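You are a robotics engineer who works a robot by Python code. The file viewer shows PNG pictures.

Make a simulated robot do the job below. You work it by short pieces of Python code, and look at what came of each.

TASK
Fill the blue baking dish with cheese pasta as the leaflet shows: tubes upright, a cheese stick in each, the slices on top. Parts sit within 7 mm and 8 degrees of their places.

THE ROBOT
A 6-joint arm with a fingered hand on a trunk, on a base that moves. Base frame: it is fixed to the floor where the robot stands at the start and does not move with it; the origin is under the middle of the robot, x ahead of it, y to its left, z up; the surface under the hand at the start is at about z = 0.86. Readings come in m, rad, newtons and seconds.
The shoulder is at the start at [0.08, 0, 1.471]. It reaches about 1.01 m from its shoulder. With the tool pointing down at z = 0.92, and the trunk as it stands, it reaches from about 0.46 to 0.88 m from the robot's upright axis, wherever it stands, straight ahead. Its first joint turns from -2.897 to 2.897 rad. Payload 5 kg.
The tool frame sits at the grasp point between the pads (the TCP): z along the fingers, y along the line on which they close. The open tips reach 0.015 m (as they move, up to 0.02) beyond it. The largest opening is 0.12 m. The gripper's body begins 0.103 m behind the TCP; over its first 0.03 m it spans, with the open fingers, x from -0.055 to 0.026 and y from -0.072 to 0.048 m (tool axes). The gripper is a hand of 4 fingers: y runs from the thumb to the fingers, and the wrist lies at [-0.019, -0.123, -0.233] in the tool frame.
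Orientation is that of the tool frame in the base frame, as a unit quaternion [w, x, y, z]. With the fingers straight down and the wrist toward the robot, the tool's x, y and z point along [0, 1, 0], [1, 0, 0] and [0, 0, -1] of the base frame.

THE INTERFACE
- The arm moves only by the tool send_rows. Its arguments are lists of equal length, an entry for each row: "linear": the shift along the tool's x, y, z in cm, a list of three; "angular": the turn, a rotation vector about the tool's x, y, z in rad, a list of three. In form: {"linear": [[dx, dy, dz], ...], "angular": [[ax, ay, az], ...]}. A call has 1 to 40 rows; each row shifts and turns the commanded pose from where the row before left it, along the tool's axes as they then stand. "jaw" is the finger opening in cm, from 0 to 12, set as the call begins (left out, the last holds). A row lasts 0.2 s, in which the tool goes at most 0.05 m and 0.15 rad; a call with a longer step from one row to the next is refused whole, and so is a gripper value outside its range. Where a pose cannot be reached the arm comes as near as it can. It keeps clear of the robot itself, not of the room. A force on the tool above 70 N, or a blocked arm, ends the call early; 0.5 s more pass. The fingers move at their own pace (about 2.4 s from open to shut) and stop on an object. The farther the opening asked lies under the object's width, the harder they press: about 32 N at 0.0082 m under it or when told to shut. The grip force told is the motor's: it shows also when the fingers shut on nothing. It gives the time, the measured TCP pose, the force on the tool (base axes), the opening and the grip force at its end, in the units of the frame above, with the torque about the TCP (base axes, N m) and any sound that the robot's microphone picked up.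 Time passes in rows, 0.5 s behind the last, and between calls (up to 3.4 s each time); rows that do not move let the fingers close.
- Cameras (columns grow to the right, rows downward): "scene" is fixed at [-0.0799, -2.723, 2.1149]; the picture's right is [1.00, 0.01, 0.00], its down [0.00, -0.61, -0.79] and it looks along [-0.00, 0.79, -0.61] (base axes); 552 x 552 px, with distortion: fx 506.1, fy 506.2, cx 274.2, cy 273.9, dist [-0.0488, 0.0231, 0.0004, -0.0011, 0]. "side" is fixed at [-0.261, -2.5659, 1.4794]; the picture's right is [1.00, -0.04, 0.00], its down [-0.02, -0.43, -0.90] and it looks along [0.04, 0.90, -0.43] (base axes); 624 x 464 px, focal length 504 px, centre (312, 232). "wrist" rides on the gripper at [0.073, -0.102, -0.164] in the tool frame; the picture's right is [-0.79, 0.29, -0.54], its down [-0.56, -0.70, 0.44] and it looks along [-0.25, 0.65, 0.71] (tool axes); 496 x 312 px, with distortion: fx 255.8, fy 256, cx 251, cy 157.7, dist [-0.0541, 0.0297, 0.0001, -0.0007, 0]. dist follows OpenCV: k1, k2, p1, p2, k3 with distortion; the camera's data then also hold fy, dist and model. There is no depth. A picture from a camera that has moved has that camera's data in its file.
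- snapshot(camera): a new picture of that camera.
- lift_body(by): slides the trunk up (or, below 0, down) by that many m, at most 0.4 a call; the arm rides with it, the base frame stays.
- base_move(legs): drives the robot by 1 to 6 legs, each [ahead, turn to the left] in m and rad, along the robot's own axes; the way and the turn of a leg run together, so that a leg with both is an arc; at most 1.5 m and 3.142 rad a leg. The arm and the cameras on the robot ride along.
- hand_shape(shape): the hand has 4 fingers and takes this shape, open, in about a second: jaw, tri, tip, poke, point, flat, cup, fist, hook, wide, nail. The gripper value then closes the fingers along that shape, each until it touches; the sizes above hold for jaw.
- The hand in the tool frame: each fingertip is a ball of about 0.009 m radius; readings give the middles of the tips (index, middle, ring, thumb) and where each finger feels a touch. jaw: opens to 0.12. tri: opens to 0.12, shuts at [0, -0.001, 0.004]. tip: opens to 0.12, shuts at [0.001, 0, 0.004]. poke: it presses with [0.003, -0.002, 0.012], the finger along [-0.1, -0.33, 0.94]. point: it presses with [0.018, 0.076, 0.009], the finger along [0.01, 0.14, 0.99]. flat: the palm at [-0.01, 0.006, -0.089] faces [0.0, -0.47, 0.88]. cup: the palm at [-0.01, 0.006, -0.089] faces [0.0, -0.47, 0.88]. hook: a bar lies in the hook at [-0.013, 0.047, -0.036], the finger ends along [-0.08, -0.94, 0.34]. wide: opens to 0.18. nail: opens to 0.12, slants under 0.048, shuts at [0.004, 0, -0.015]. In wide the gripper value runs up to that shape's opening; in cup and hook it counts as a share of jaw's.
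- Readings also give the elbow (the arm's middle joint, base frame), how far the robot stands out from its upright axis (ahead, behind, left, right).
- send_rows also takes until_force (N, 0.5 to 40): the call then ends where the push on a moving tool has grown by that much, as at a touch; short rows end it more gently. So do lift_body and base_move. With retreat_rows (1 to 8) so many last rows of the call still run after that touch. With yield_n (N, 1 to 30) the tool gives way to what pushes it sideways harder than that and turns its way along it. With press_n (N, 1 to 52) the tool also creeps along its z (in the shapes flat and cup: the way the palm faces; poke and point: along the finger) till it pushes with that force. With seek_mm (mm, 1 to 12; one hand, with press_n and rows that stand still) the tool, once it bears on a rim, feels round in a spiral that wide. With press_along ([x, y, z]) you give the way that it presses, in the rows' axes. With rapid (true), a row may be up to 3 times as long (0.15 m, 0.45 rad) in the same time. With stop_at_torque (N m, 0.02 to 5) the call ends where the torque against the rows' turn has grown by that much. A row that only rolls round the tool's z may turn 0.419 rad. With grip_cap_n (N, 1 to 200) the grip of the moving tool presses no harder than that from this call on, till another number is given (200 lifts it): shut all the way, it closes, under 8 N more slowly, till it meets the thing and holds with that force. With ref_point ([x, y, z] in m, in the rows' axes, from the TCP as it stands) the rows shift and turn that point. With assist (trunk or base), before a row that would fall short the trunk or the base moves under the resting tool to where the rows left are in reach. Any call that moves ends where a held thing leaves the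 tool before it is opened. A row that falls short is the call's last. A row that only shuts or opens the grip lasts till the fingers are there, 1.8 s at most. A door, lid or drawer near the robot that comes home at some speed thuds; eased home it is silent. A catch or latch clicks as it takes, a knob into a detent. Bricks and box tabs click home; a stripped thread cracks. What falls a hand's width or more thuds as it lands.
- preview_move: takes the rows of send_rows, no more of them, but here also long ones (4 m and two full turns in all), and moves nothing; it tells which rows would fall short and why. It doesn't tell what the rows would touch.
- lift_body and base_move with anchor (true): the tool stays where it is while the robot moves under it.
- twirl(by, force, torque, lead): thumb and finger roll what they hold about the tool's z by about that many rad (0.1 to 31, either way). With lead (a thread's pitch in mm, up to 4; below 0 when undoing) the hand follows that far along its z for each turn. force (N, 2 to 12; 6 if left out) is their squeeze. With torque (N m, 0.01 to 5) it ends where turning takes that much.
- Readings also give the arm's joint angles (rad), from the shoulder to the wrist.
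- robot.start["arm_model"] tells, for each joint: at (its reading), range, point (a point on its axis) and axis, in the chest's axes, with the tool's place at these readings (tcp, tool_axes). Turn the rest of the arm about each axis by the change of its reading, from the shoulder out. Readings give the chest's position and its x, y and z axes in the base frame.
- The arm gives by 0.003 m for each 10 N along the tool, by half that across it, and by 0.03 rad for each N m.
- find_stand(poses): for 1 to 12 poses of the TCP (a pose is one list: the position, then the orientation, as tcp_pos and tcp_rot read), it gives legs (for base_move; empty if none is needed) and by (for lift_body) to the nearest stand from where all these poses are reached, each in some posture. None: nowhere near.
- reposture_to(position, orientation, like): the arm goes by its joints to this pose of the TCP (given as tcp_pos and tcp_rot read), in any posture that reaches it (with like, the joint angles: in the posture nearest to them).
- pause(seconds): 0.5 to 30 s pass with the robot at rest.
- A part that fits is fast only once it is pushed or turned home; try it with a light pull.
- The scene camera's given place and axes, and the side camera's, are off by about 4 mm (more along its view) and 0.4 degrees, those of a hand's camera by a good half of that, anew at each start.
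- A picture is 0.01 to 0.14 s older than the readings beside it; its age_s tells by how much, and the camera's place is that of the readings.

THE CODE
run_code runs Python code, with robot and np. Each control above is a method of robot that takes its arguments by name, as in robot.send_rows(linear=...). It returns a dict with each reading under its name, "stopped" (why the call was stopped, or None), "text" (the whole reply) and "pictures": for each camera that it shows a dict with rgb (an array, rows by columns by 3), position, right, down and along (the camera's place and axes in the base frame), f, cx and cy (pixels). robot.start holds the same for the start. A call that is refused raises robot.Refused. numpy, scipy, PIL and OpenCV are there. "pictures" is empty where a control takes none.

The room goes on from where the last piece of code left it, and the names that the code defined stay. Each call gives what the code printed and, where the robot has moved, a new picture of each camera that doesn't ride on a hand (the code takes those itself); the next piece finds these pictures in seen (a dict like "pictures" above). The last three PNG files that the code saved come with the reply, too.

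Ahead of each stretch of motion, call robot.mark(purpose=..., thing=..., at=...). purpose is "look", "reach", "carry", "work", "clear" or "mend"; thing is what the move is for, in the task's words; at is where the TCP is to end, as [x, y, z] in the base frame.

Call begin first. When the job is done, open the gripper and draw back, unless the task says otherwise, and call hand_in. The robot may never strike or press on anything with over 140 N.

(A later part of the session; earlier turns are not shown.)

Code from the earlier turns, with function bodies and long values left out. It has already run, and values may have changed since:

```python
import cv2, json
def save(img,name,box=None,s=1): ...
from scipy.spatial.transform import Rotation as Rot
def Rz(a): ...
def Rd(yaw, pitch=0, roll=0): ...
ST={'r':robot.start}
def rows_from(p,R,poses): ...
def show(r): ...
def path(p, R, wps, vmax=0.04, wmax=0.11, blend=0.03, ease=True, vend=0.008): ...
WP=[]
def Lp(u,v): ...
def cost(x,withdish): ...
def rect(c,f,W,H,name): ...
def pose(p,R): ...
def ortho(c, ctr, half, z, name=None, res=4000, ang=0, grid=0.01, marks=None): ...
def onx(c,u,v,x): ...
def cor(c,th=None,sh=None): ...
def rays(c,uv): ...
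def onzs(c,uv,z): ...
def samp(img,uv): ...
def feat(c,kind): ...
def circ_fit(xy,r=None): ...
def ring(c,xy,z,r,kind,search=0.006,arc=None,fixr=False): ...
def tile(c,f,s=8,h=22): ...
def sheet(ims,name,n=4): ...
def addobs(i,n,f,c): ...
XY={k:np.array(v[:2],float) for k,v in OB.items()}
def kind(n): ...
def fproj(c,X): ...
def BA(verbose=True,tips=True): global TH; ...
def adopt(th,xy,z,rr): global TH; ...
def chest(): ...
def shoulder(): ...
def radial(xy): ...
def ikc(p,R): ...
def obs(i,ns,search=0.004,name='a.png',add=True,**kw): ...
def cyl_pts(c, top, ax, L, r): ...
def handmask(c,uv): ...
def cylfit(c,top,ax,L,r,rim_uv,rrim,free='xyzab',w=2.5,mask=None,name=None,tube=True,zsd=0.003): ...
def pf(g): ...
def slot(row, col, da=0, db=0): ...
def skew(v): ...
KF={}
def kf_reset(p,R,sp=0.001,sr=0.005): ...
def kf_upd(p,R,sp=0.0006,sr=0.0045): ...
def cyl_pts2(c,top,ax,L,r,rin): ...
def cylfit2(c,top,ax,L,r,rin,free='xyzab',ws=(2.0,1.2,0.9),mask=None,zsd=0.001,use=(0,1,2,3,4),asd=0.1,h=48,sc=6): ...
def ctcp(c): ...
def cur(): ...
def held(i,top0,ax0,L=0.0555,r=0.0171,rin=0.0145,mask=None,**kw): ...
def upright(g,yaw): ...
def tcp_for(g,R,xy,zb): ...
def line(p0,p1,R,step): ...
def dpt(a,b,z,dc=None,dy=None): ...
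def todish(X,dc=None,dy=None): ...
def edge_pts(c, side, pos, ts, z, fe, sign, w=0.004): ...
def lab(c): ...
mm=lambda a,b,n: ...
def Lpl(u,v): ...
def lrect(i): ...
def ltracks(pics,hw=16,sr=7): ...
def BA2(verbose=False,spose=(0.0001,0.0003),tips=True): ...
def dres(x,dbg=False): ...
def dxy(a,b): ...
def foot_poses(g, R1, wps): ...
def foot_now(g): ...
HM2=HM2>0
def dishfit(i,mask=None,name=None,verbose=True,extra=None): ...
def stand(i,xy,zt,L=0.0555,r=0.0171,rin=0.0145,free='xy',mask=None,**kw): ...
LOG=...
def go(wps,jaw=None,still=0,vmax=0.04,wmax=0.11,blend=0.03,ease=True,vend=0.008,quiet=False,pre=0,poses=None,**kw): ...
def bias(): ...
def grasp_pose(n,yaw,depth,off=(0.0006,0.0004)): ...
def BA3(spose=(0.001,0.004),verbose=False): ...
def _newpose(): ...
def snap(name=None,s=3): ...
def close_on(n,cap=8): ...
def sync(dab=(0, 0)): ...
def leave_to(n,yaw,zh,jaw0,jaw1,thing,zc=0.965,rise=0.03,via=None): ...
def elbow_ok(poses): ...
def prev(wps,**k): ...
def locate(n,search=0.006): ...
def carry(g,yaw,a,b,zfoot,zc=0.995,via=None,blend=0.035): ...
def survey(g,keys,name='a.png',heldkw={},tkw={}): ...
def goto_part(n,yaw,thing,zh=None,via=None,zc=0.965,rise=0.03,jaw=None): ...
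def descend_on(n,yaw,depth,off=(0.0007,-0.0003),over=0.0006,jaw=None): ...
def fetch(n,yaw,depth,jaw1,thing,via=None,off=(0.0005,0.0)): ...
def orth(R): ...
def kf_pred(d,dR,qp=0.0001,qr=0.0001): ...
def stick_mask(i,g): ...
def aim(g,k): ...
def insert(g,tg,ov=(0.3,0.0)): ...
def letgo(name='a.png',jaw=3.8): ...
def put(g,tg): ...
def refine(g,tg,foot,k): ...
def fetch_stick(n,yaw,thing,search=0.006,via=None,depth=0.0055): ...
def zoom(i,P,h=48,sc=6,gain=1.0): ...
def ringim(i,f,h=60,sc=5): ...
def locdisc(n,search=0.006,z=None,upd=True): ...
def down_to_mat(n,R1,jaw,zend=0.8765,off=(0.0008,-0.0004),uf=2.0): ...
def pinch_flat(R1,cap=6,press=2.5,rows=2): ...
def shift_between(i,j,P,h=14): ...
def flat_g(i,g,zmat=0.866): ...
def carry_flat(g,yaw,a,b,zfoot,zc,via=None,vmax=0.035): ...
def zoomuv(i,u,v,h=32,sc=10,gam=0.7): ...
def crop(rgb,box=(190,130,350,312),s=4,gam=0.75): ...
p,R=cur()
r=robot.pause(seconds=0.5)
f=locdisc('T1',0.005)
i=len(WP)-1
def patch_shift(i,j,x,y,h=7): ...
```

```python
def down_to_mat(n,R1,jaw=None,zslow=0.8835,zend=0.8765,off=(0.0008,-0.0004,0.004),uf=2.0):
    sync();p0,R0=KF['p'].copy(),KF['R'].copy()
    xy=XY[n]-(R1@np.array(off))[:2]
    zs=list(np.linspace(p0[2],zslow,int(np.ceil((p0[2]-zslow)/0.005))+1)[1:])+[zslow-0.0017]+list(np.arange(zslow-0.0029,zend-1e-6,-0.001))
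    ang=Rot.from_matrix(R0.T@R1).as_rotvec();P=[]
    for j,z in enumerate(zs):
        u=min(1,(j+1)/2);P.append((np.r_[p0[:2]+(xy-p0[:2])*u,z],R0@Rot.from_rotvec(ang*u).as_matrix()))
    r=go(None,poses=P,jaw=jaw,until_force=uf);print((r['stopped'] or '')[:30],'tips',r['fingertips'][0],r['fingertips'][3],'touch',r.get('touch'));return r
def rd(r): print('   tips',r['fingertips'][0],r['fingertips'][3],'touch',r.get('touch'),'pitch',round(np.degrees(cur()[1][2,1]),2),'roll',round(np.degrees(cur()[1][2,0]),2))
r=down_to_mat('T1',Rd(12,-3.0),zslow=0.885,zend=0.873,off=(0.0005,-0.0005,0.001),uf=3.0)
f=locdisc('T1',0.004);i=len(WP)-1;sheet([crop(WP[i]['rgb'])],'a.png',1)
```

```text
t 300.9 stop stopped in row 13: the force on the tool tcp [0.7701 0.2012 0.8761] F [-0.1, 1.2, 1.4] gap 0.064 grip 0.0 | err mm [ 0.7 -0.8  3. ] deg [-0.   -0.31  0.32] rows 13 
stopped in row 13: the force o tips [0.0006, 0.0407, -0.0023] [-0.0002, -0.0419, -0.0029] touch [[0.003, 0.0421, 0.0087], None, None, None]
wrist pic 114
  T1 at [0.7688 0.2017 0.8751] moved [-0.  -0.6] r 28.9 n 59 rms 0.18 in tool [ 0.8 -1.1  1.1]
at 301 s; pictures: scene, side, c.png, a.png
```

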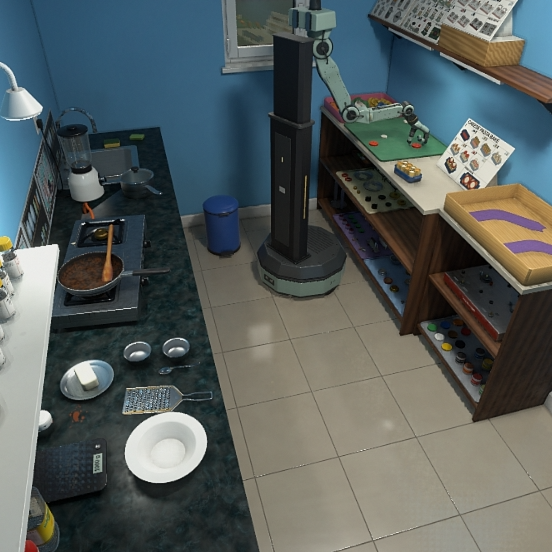

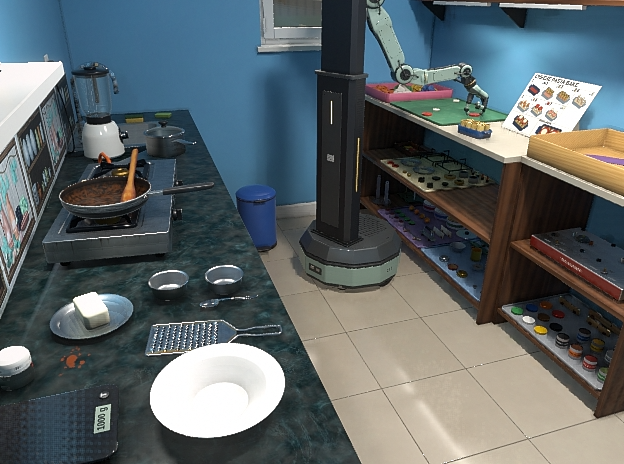

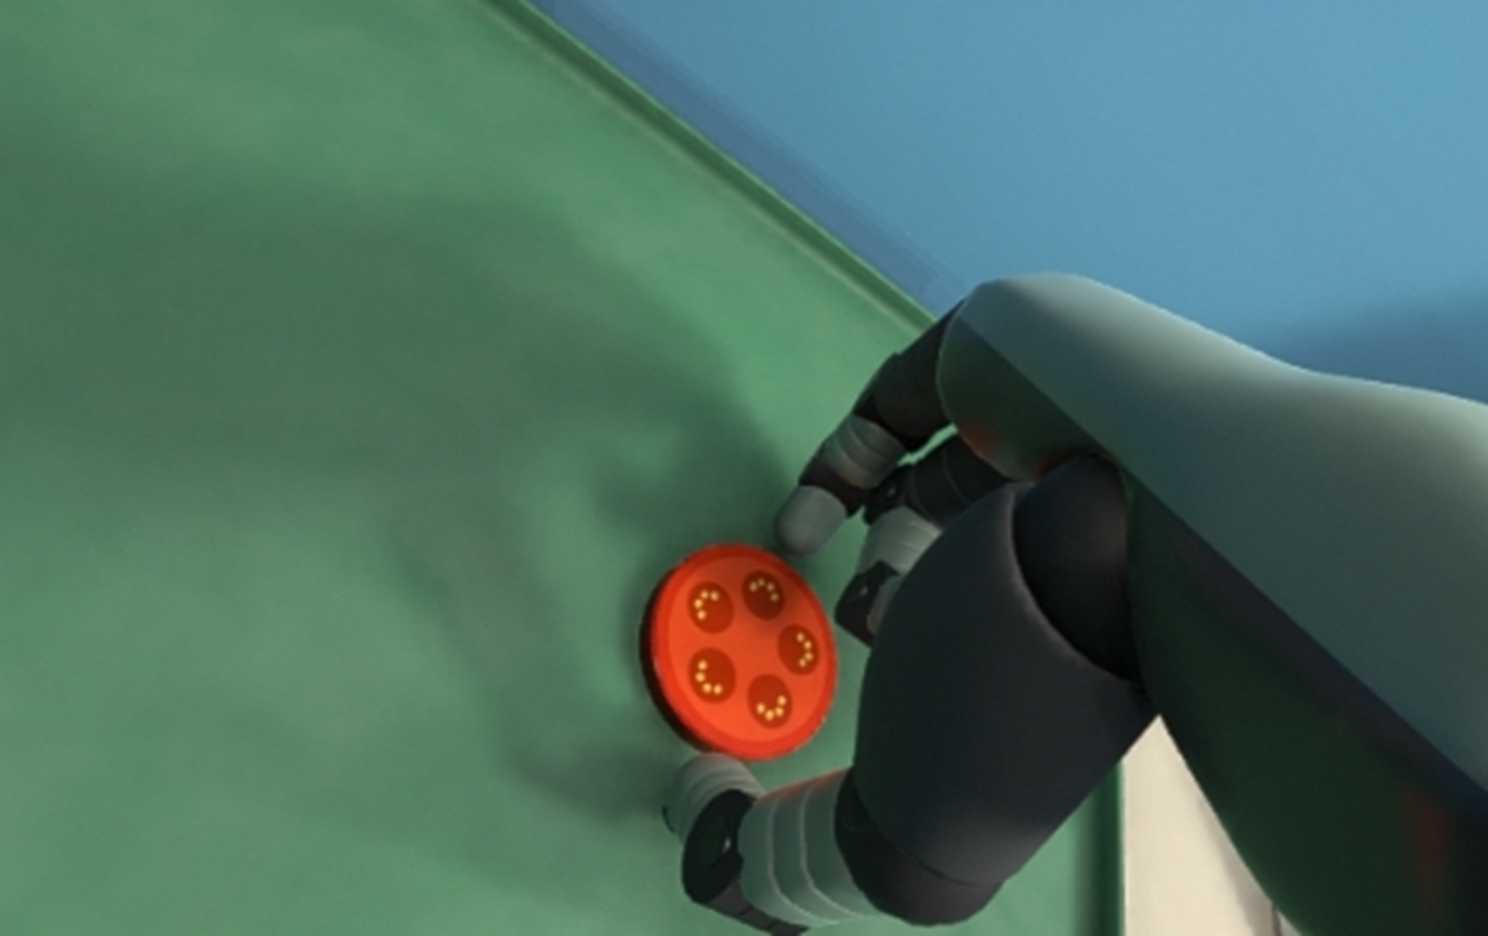

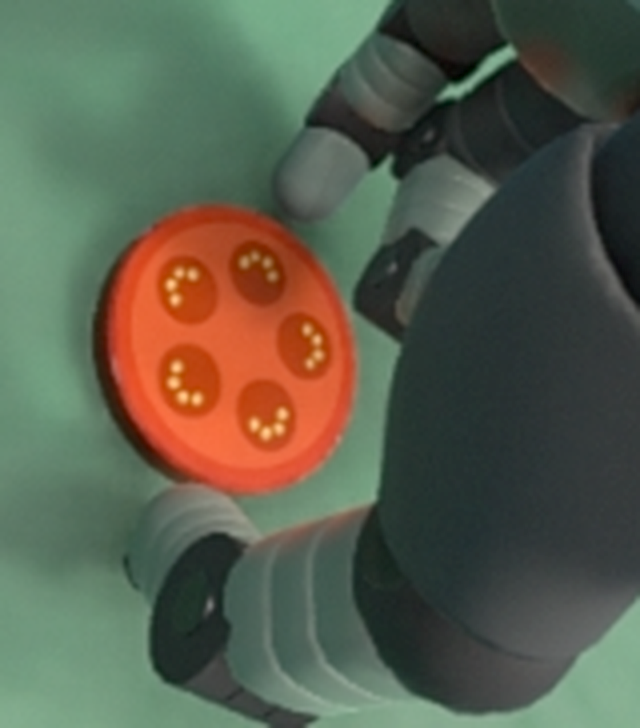

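```python
def press_go(R1,rows,press,jaw=None,cap=None,dp=(0,0,0)):
    kw=dict(press_n=press)
    if cap: kw['grip_cap_n']=cap
    p0,R0=KF['p'].copy(),KF['R'].copy();ang=Rot.from_matrix(R0.T@R1).as_rotvec()
    P=[(p0+np.array(dp)*min(1,(j+1)/2),R0@Rot.from_rotvec(ang*min(1,(j+1)/2)).as_matrix()) for j in range(rows)]
    r=go(None,poses=P,jaw=jaw,**kw);rd(r);print('   torque',np.round(cur()[1].T@np.array(r['wrist_torque']),2))
    KF['p']=KF['p'].copy();KF['p'][2]=cur()[0][2]-0.0003*press;return r
r=press_go(Rd(12,-0.5),7,4,jaw=5.9)
f=locdisc('T1',0.004);i=len(WP)-1;sheet([crop(WP[i]['rgb'])],'a.png',1)
```

```text
t 302.8 stop  tcp [0.7695 0.2029 0.8713] F [0.34, -0.1, 2.18] gap 0.0596 grip 3.8 | err mm [-0.6  1.7 -4.8] deg [-0.16 -0.12 -0.03] rows 7 
   tips [0.0011, 0.0357, -0.0043] [0.0, -0.0363, -0.0077] touch [[0.0031, 0.032, 0.001], None, None, [0.0, -0.0282, -0.0021]] pitch -0.41 roll -0.18
   torque [-0.01  0.02  0.04]
wrist pic 115
  T1 at [0.768  0.2036 0.8751] moved [-0.8  1.9] r 29.0 n 53 rms 0.24 in tool [ 1.  -1.3 -3.8]
at 303 s; pictures: scene, side, c.png, a.png
```

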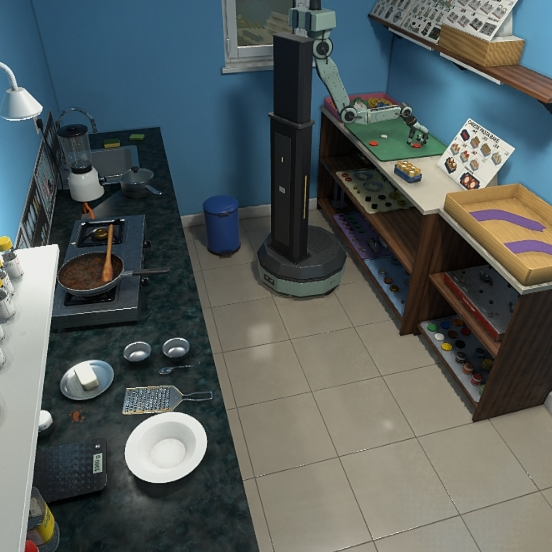

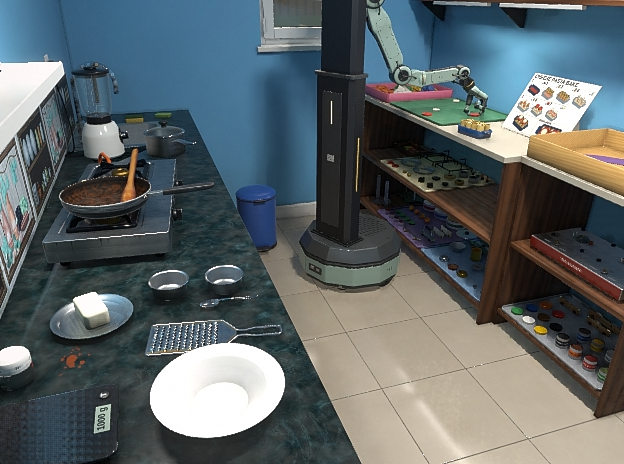

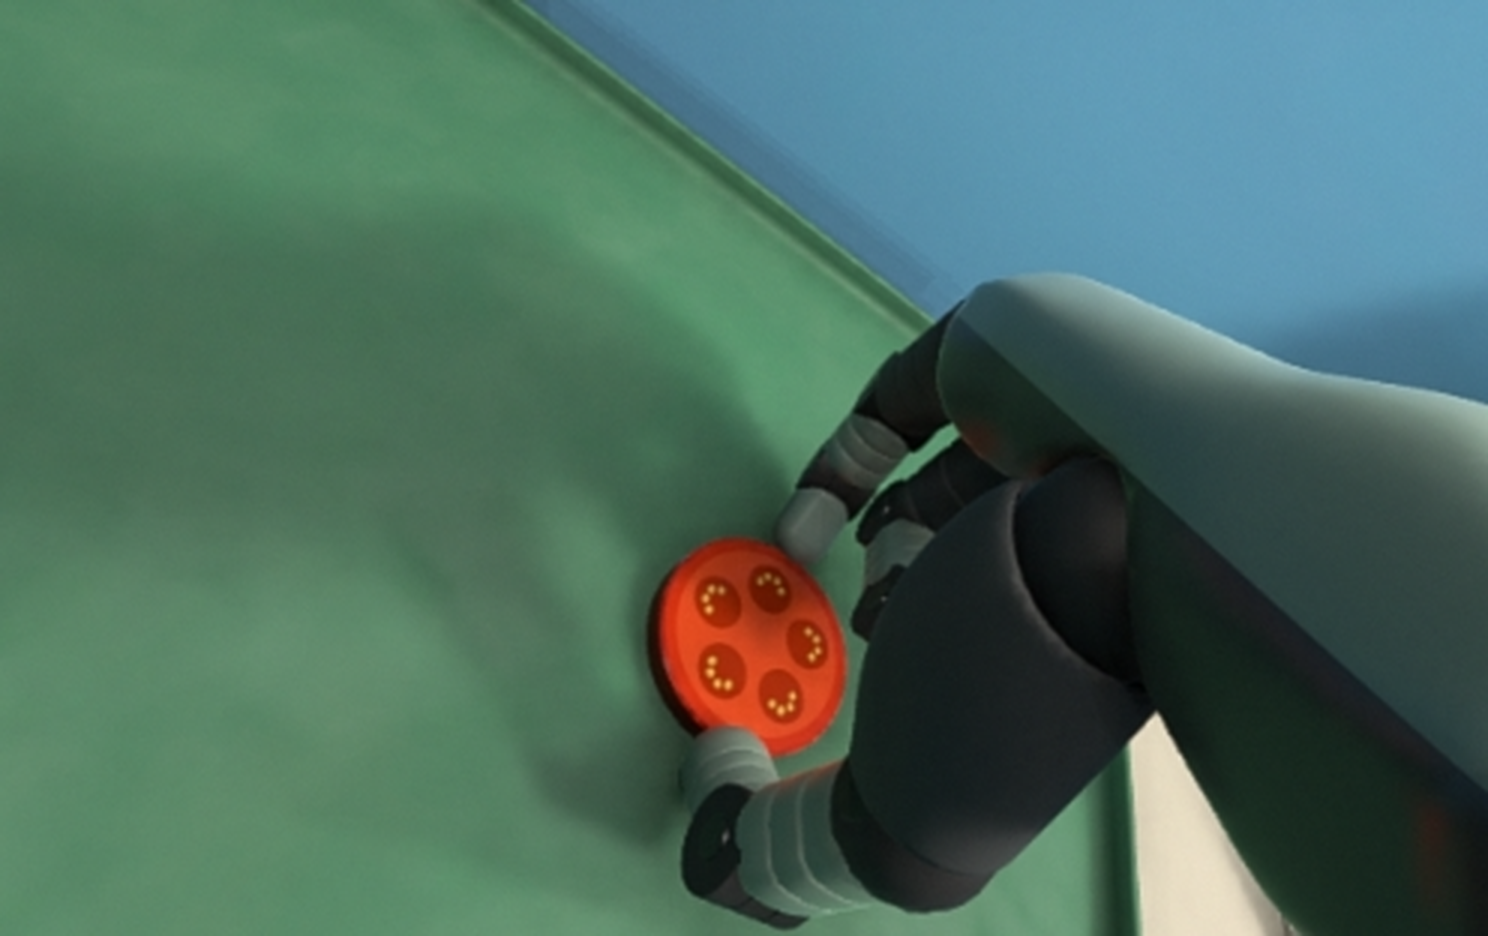

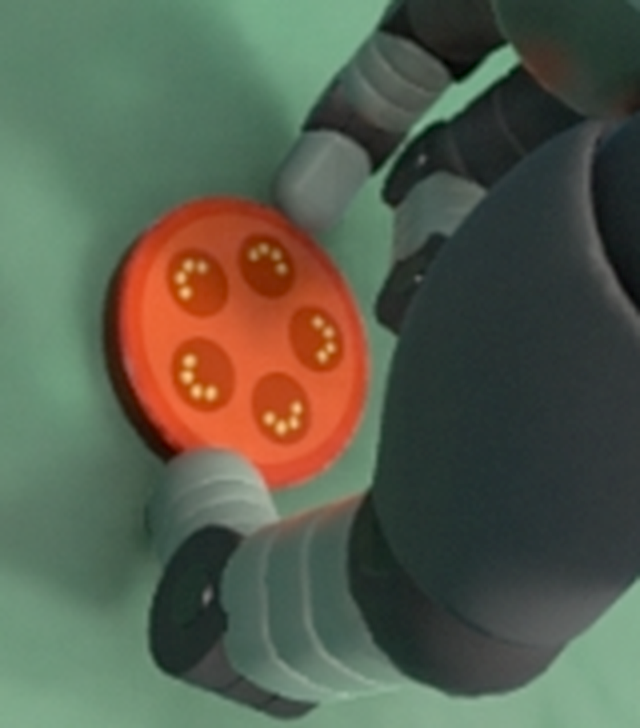

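```python
p0,R0=KF['p'].copy(),KF['R'].copy();R1=Rd(12,1.8);piv=np.array([0.002,0.036,0.006])
r=press_go(R1,5,5,cap=1.5,dp=R0@piv-R1@piv)
f=locdisc('T1',0.004);i=len(WP)-1;sheet([crop(WP[i]['rgb'])],'a.png',1)
```

```text
t 304.4 stop stopped in row 5: the held thing left th tcp [0.7724 0.1947 0.8697] F [-0.16, 1.37, 4.64] gap 0.0581 grip 0.1 | err mm [-0.3  0.7  0.8] deg [-0.21  0.43  0.01] rows 5 
   tips [0.0005, 0.0379, -0.0054] [0.0012, -0.0388, -0.0077] touch [None, None, None, [-0.0033, -0.0358, 0.0048]] pitch 0.82 roll -0.02
   torque [ 0.08 -0.02  0.01]
wrist pic 116
  T1 at [0.7696 0.1963 0.8751] moved [ 1.6 -7.3] r 28.8 n 55 rms 0.22 in tool [ 2.5 -1.8 -5.4]
at 304 s; pictures: scene, side, c.png, a.png
```

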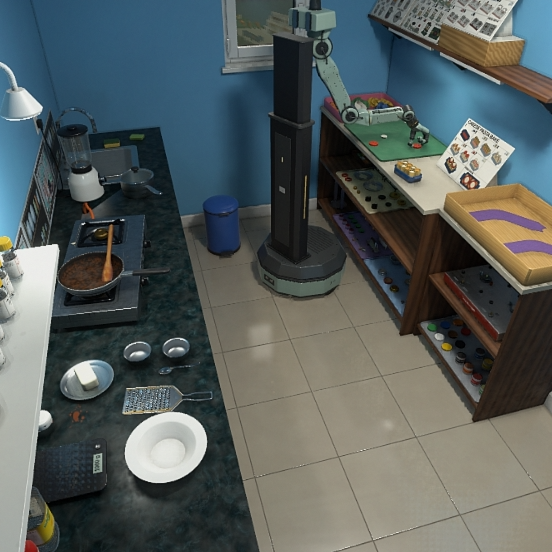

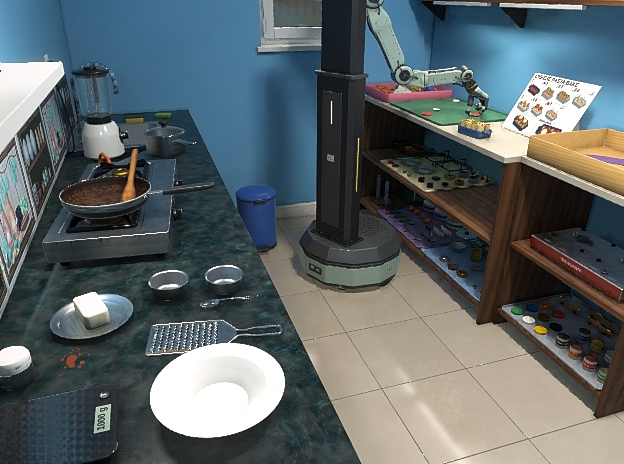

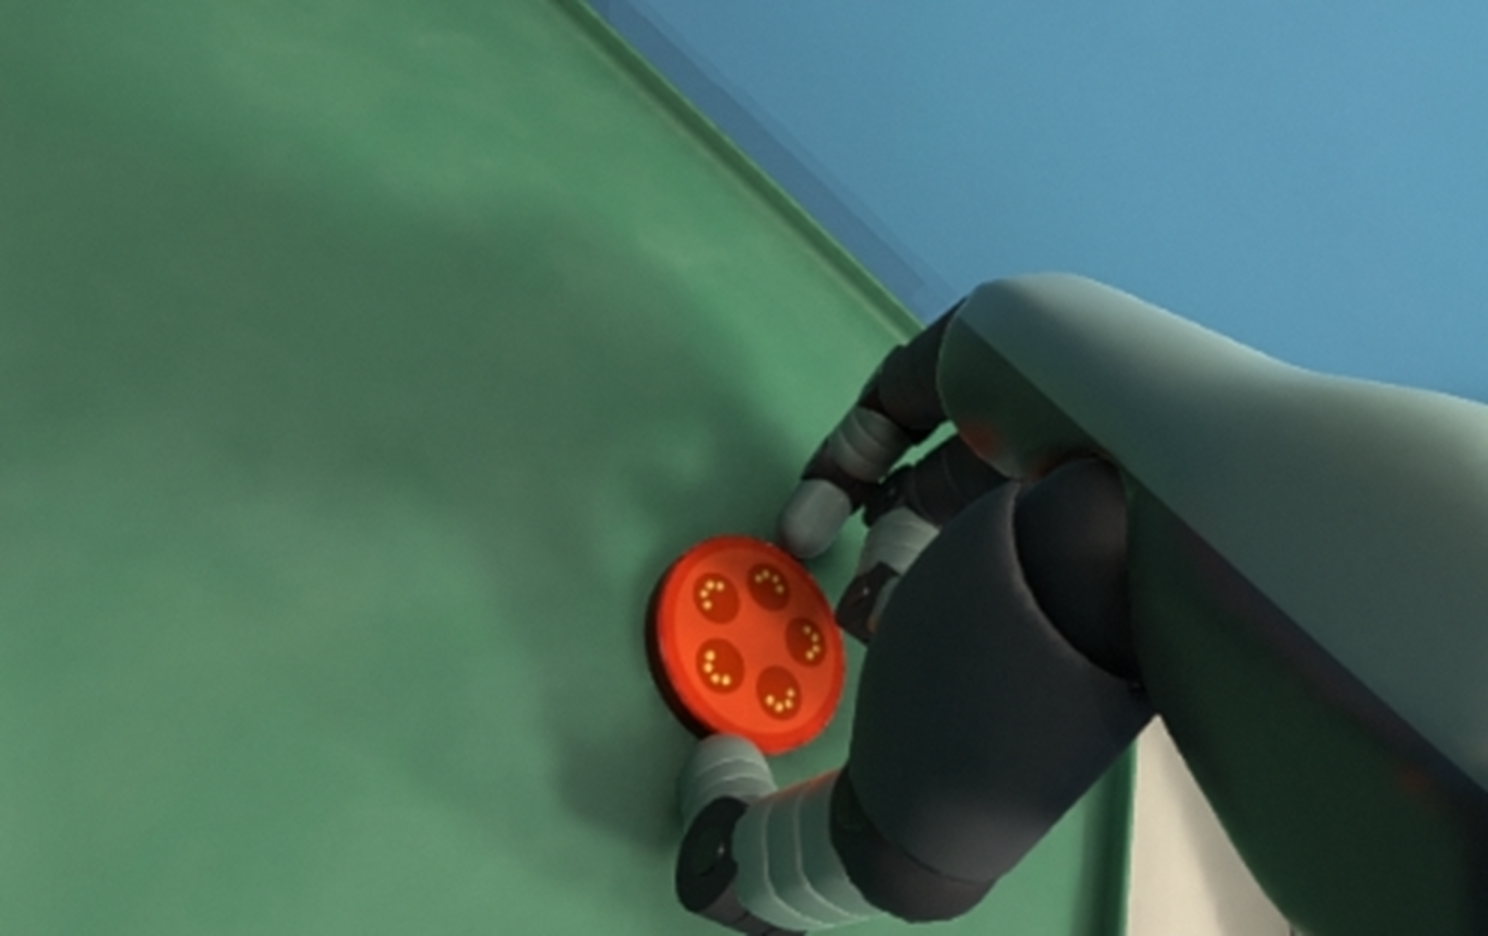

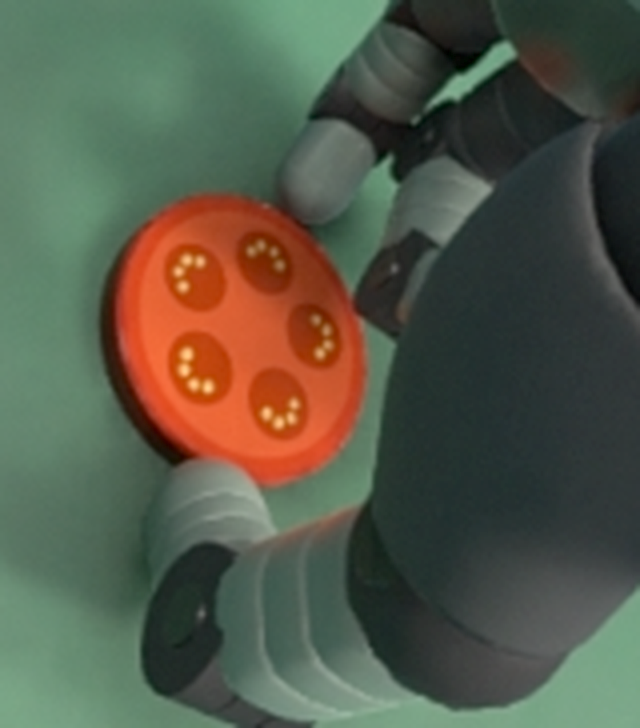

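```python
def ypr(R): return np.round([np.degrees(np.arctan2(R[1,1],R[0,1])),np.degrees(R[2,1]),np.degrees(R[2,0]),np.linalg.det(R)],3)
for l in LOG[-5:]:
    print('start',l['poses'][0][0],ypr(l['poses'][0][1]),'end',l['poses'][-1][0],ypr(l['poses'][-1][1]),'meas',l['p'],ypr(l['R']))
print(ypr(R0),ypr(R1),ypr(Rd(12,1.8)),ypr(Rd(12,-0.5)),R0@piv-R1@piv,ypr(KF['R']),KF['p'])
```

```text
start [0.7748 0.202  0.8933] [11.852  0.913 -0.327  1.   ] end [ 0.6464 -0.234   0.9467] [25.     0.738 -0.077  1.   ] meas [0.7737 0.2023 0.8939] [11.693  0.941 -0.082  1.   ]
start [0.7733 0.2022 0.8938] [11.689  0.936 -0.085  1.   ] end [0.7675 0.203  0.894 ] [12.   0.5  0.   1. ] meas [0.7686 0.2024 0.8934] [12.27   0.477 -0.034  1.   ]
start [0.7686 0.2025 0.8934] [12.045  0.497 -0.006  1.   ] end [0.7694 0.2019 0.8731] [12.    -2.999  0.     1.   ] meas [0.7701 0.2012 0.8761] [12.312 -2.7   -0.065  1.   ]
start [0.7701 0.2012 0.8761] [12.055 -2.946 -0.011  1.   ] end [0.7701 0.2012 0.8761] [12.  -0.5 -0.   1. ] meas [0.7695 0.2029 0.8713] [11.965 -0.415 -0.184  1.   ]
start [0.7701 0.2012 0.8701] [12.  -0.5 -0.   1. ] end [0.7726 0.1941 0.8689] [24.   1.3 -0.   1. ] meas [0.7724 0.1947 0.8697] [24.007  0.824 -0.017  1.   ]
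[12.  -0.5 -0.   1. ] [24.   1.3 -0.   1. ] [24.   1.3 -0.   1. ] [24. -1. -0.  1.] [ 0.0026 -0.0071 -0.0011] [24.001  1.212 -0.003  1.   ] [0.7724 0.1947 0.8682]
at 304 s; pictures: none, as the robot has not moved
```

```python
R0=np.array([[0,1,0],[1,0,0],[0,0,-1.]])
def Rd(yaw,pitch=0,roll=0):
    return Rz(yaw)@np.array([[0,1,0],[1,0,0],[0,0,-1.]])@Rot.from_euler('x',-pitch,degrees=True).as_matrix()@Rot.from_euler('y',roll,degrees=True).as_matrix()
print(ypr(Rd(24,0.7)),ypr(KF['R']))
Ra=Rd(24,0.7)
r=press_go(Ra,7,5,jaw=0,cap=2.5,dp=Ra@np.array([0.0012,-0.0008,0]))
f=locdisc('T1',0.004);i=len(WP)-1;sheet([crop(WP[i]['rgb'])],'a.png',1)
```

```text
[24.   0.7  0.   1. ] [24.001  1.212 -0.003  1.   ]
t 306.3 stop  tcp [0.7701 0.1957 0.867 ] F [-0.28, -0.43, 2.53] gap 0.0406 grip 2.6 | err mm [-1.1  0.3 -1.2] deg [0.17 0.21 0.03] rows 7 
   tips [0.0031, 0.0274, -0.016] [0.0034, -0.0308, -0.017] touch [[0.0078, 0.0231, -0.0066], None, None, [-0.0018, -0.0228, -0.0076]] pitch 0.58 roll 0.24
   torque [-0.06  0.05  0.01]
wrist pic 117
  T1 at [0.7716 0.1994 0.8751] moved [1.9 3.1] r 28.6 n 36 rms 0.33 in tool [ 2.8  2.9 -8. ]
at 306 s; pictures: scene, side, c.png, a.png
```

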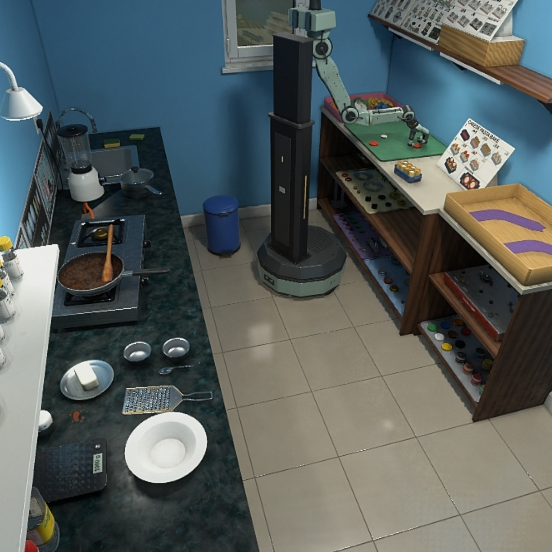

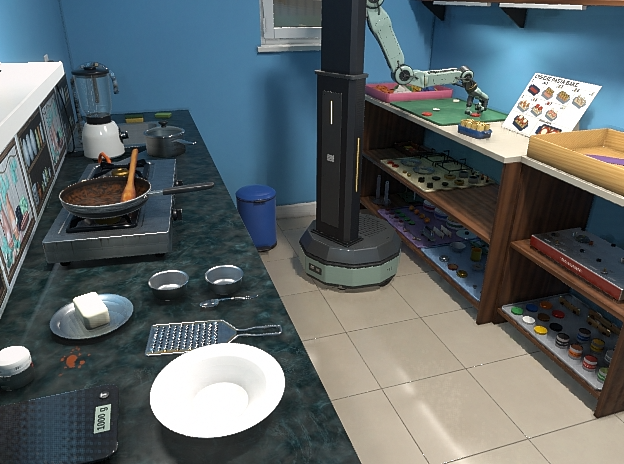

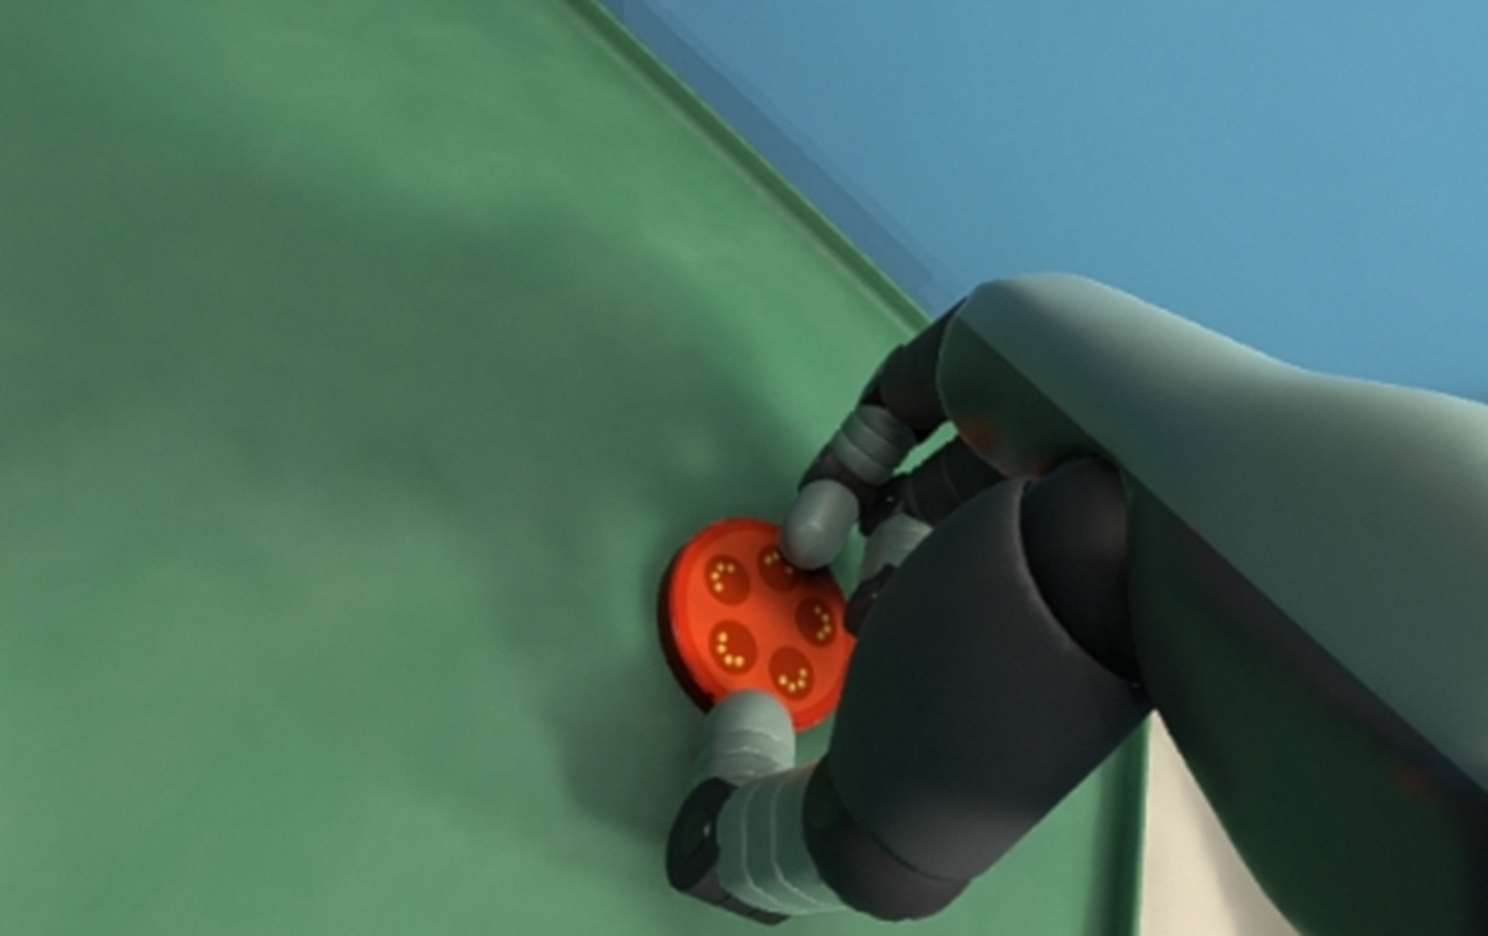

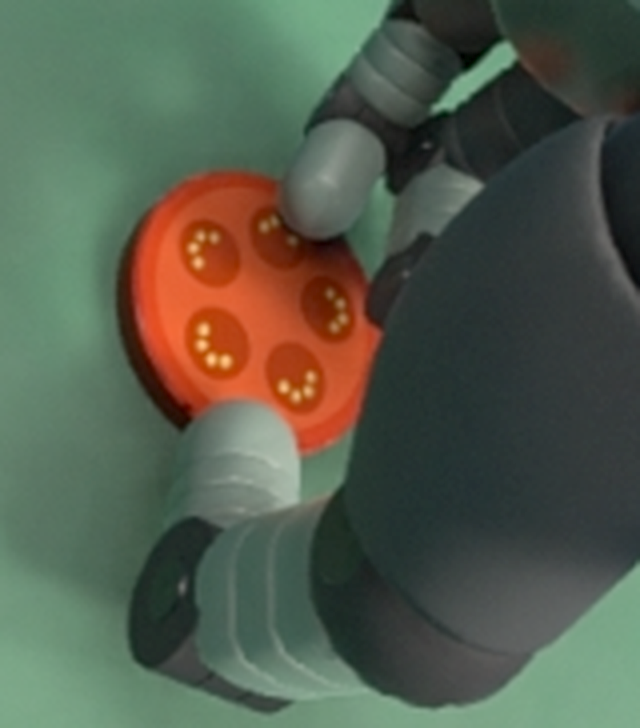

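```python
cands=[]
for i,c in enumerate(WP):
    cc=cor(c);out=[]
    for P in ([0.70,0.0,0.868],[0.60,0.0,0.868],[0.80,0.04,0.868],[0.46,0.2,0.868]):
        P=np.array(P);d=np.linalg.norm(P-cc['position'])
        if (P-cc['position'])@cc['along']<0.05: out.append(None);continue
        u=fproj(cc,P)[0];ok=10<u[0]<485 and 10<u[1]<300 and not HM2[int(u[1]),int(u[0])] and d<0.36
        out.append(round(d,2) if ok else None)
    if any(out): print(i,np.round(cc['position'],3),out)
save(WP[0]['rgb'],'a.png',None,3)
```

```text
18 [0.376 0.274 1.134] [None, None, None, np.float64(0.29)]
22 [ 0.532 -0.091  1.148] [np.float64(0.34), None, None, None]
23 [ 0.542 -0.094  1.08 ] [np.float64(0.28), None, np.float64(0.36), None]
27 [ 0.521 -0.073  1.152] [np.float64(0.34), np.float64(0.3), None, None]
28 [ 0.533 -0.063  1.087] [np.float64(0.28), np.float64(0.24), None, None]
38 [ 0.546 -0.1    1.156] [np.float64(0.34), None, None, None]
39 [ 0.54  -0.09   1.101] [np.float64(0.3), None, None, None]
40 [ 0.54  -0.09   1.101] [np.float64(0.3), None, None, None]
53 [0.496 0.133 1.109] [np.float64(0.34), np.float64(0.29), None, None]
54 [0.497 0.137 1.084] [np.float64(0.33), np.float64(0.28), None, None]
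55 [0.496 0.136 1.078] [np.float64(0.32), np.float64(0.27), None, None]
56 [0.496 0.136 1.077] [np.float64(0.32), np.float64(0.27), None, None]
57 [ 0.556 -0.04   1.142] [np.float64(0.31), np.float64(0.28), None, None]
58 [ 0.553 -0.041  1.104] [np.float64(0.28), np.float64(0.24), np.float64(0.35), None]
59 [ 0.553 -0.041  1.104] [np.float64(0.28), np.float64(0.24), np.float64(0.35), None]
60 [0.473 0.278 1.109] [None, None, None, np.float64(0.25)]
61 [0.475 0.276 1.08 ] [None, None, None, np.float64(0.23)]
62 [0.475 0.277 1.081] [None, None, None, np.float64(0.23)]
82 [ 0.542 -0.042  1.141] [np.float64(0.32), None, None, None]
83 [ 0.542 -0.04   1.138] [np.float64(0.32), None, None, None]
84 [ 0.54 -0.04  1.1 ] [np.float64(0.28), None, None, None]
85 [ 0.54 -0.04  1.1 ] [np.float64(0.28), None, None, None]
at 306 s; pictures: a.png
```

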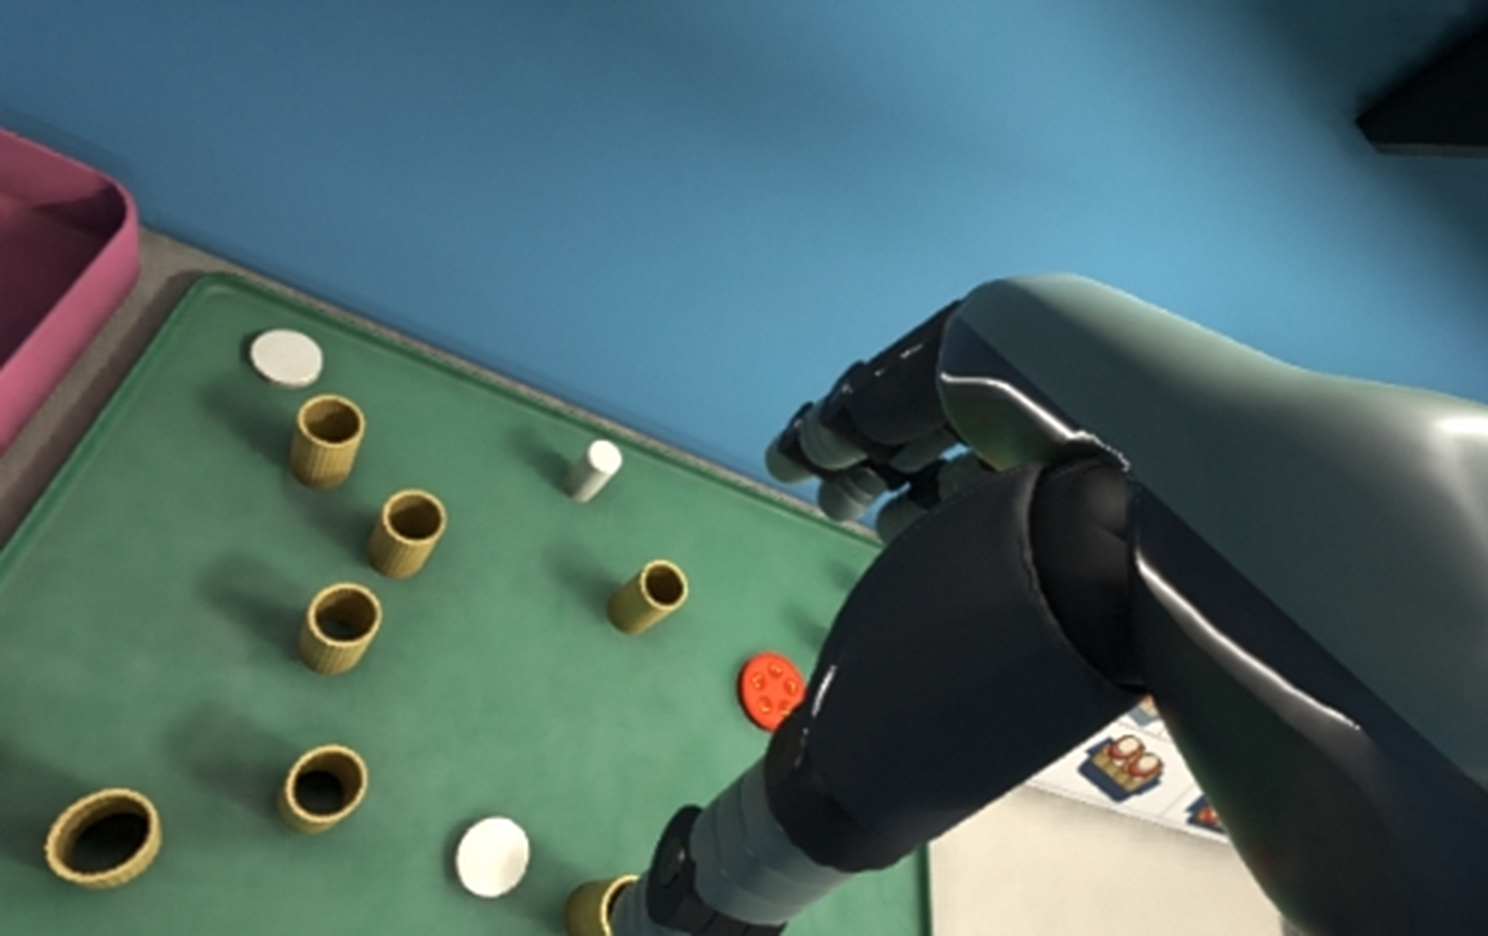

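```python
ims=[ortho(cor(WP[i]),(0.68,0.02),(0.1,0.06),0.868,ang=15.3,res=4000,grid=None) for i in (55,58,28,117)]
sheet(ims,'a.png',4)
save(WP[55]['rgb'],'b.png',None,3);save(WP[61]['rgb'],'c.png',None,3)
```

```text
at 306 s; pictures: a.png, b.png, c.png
```

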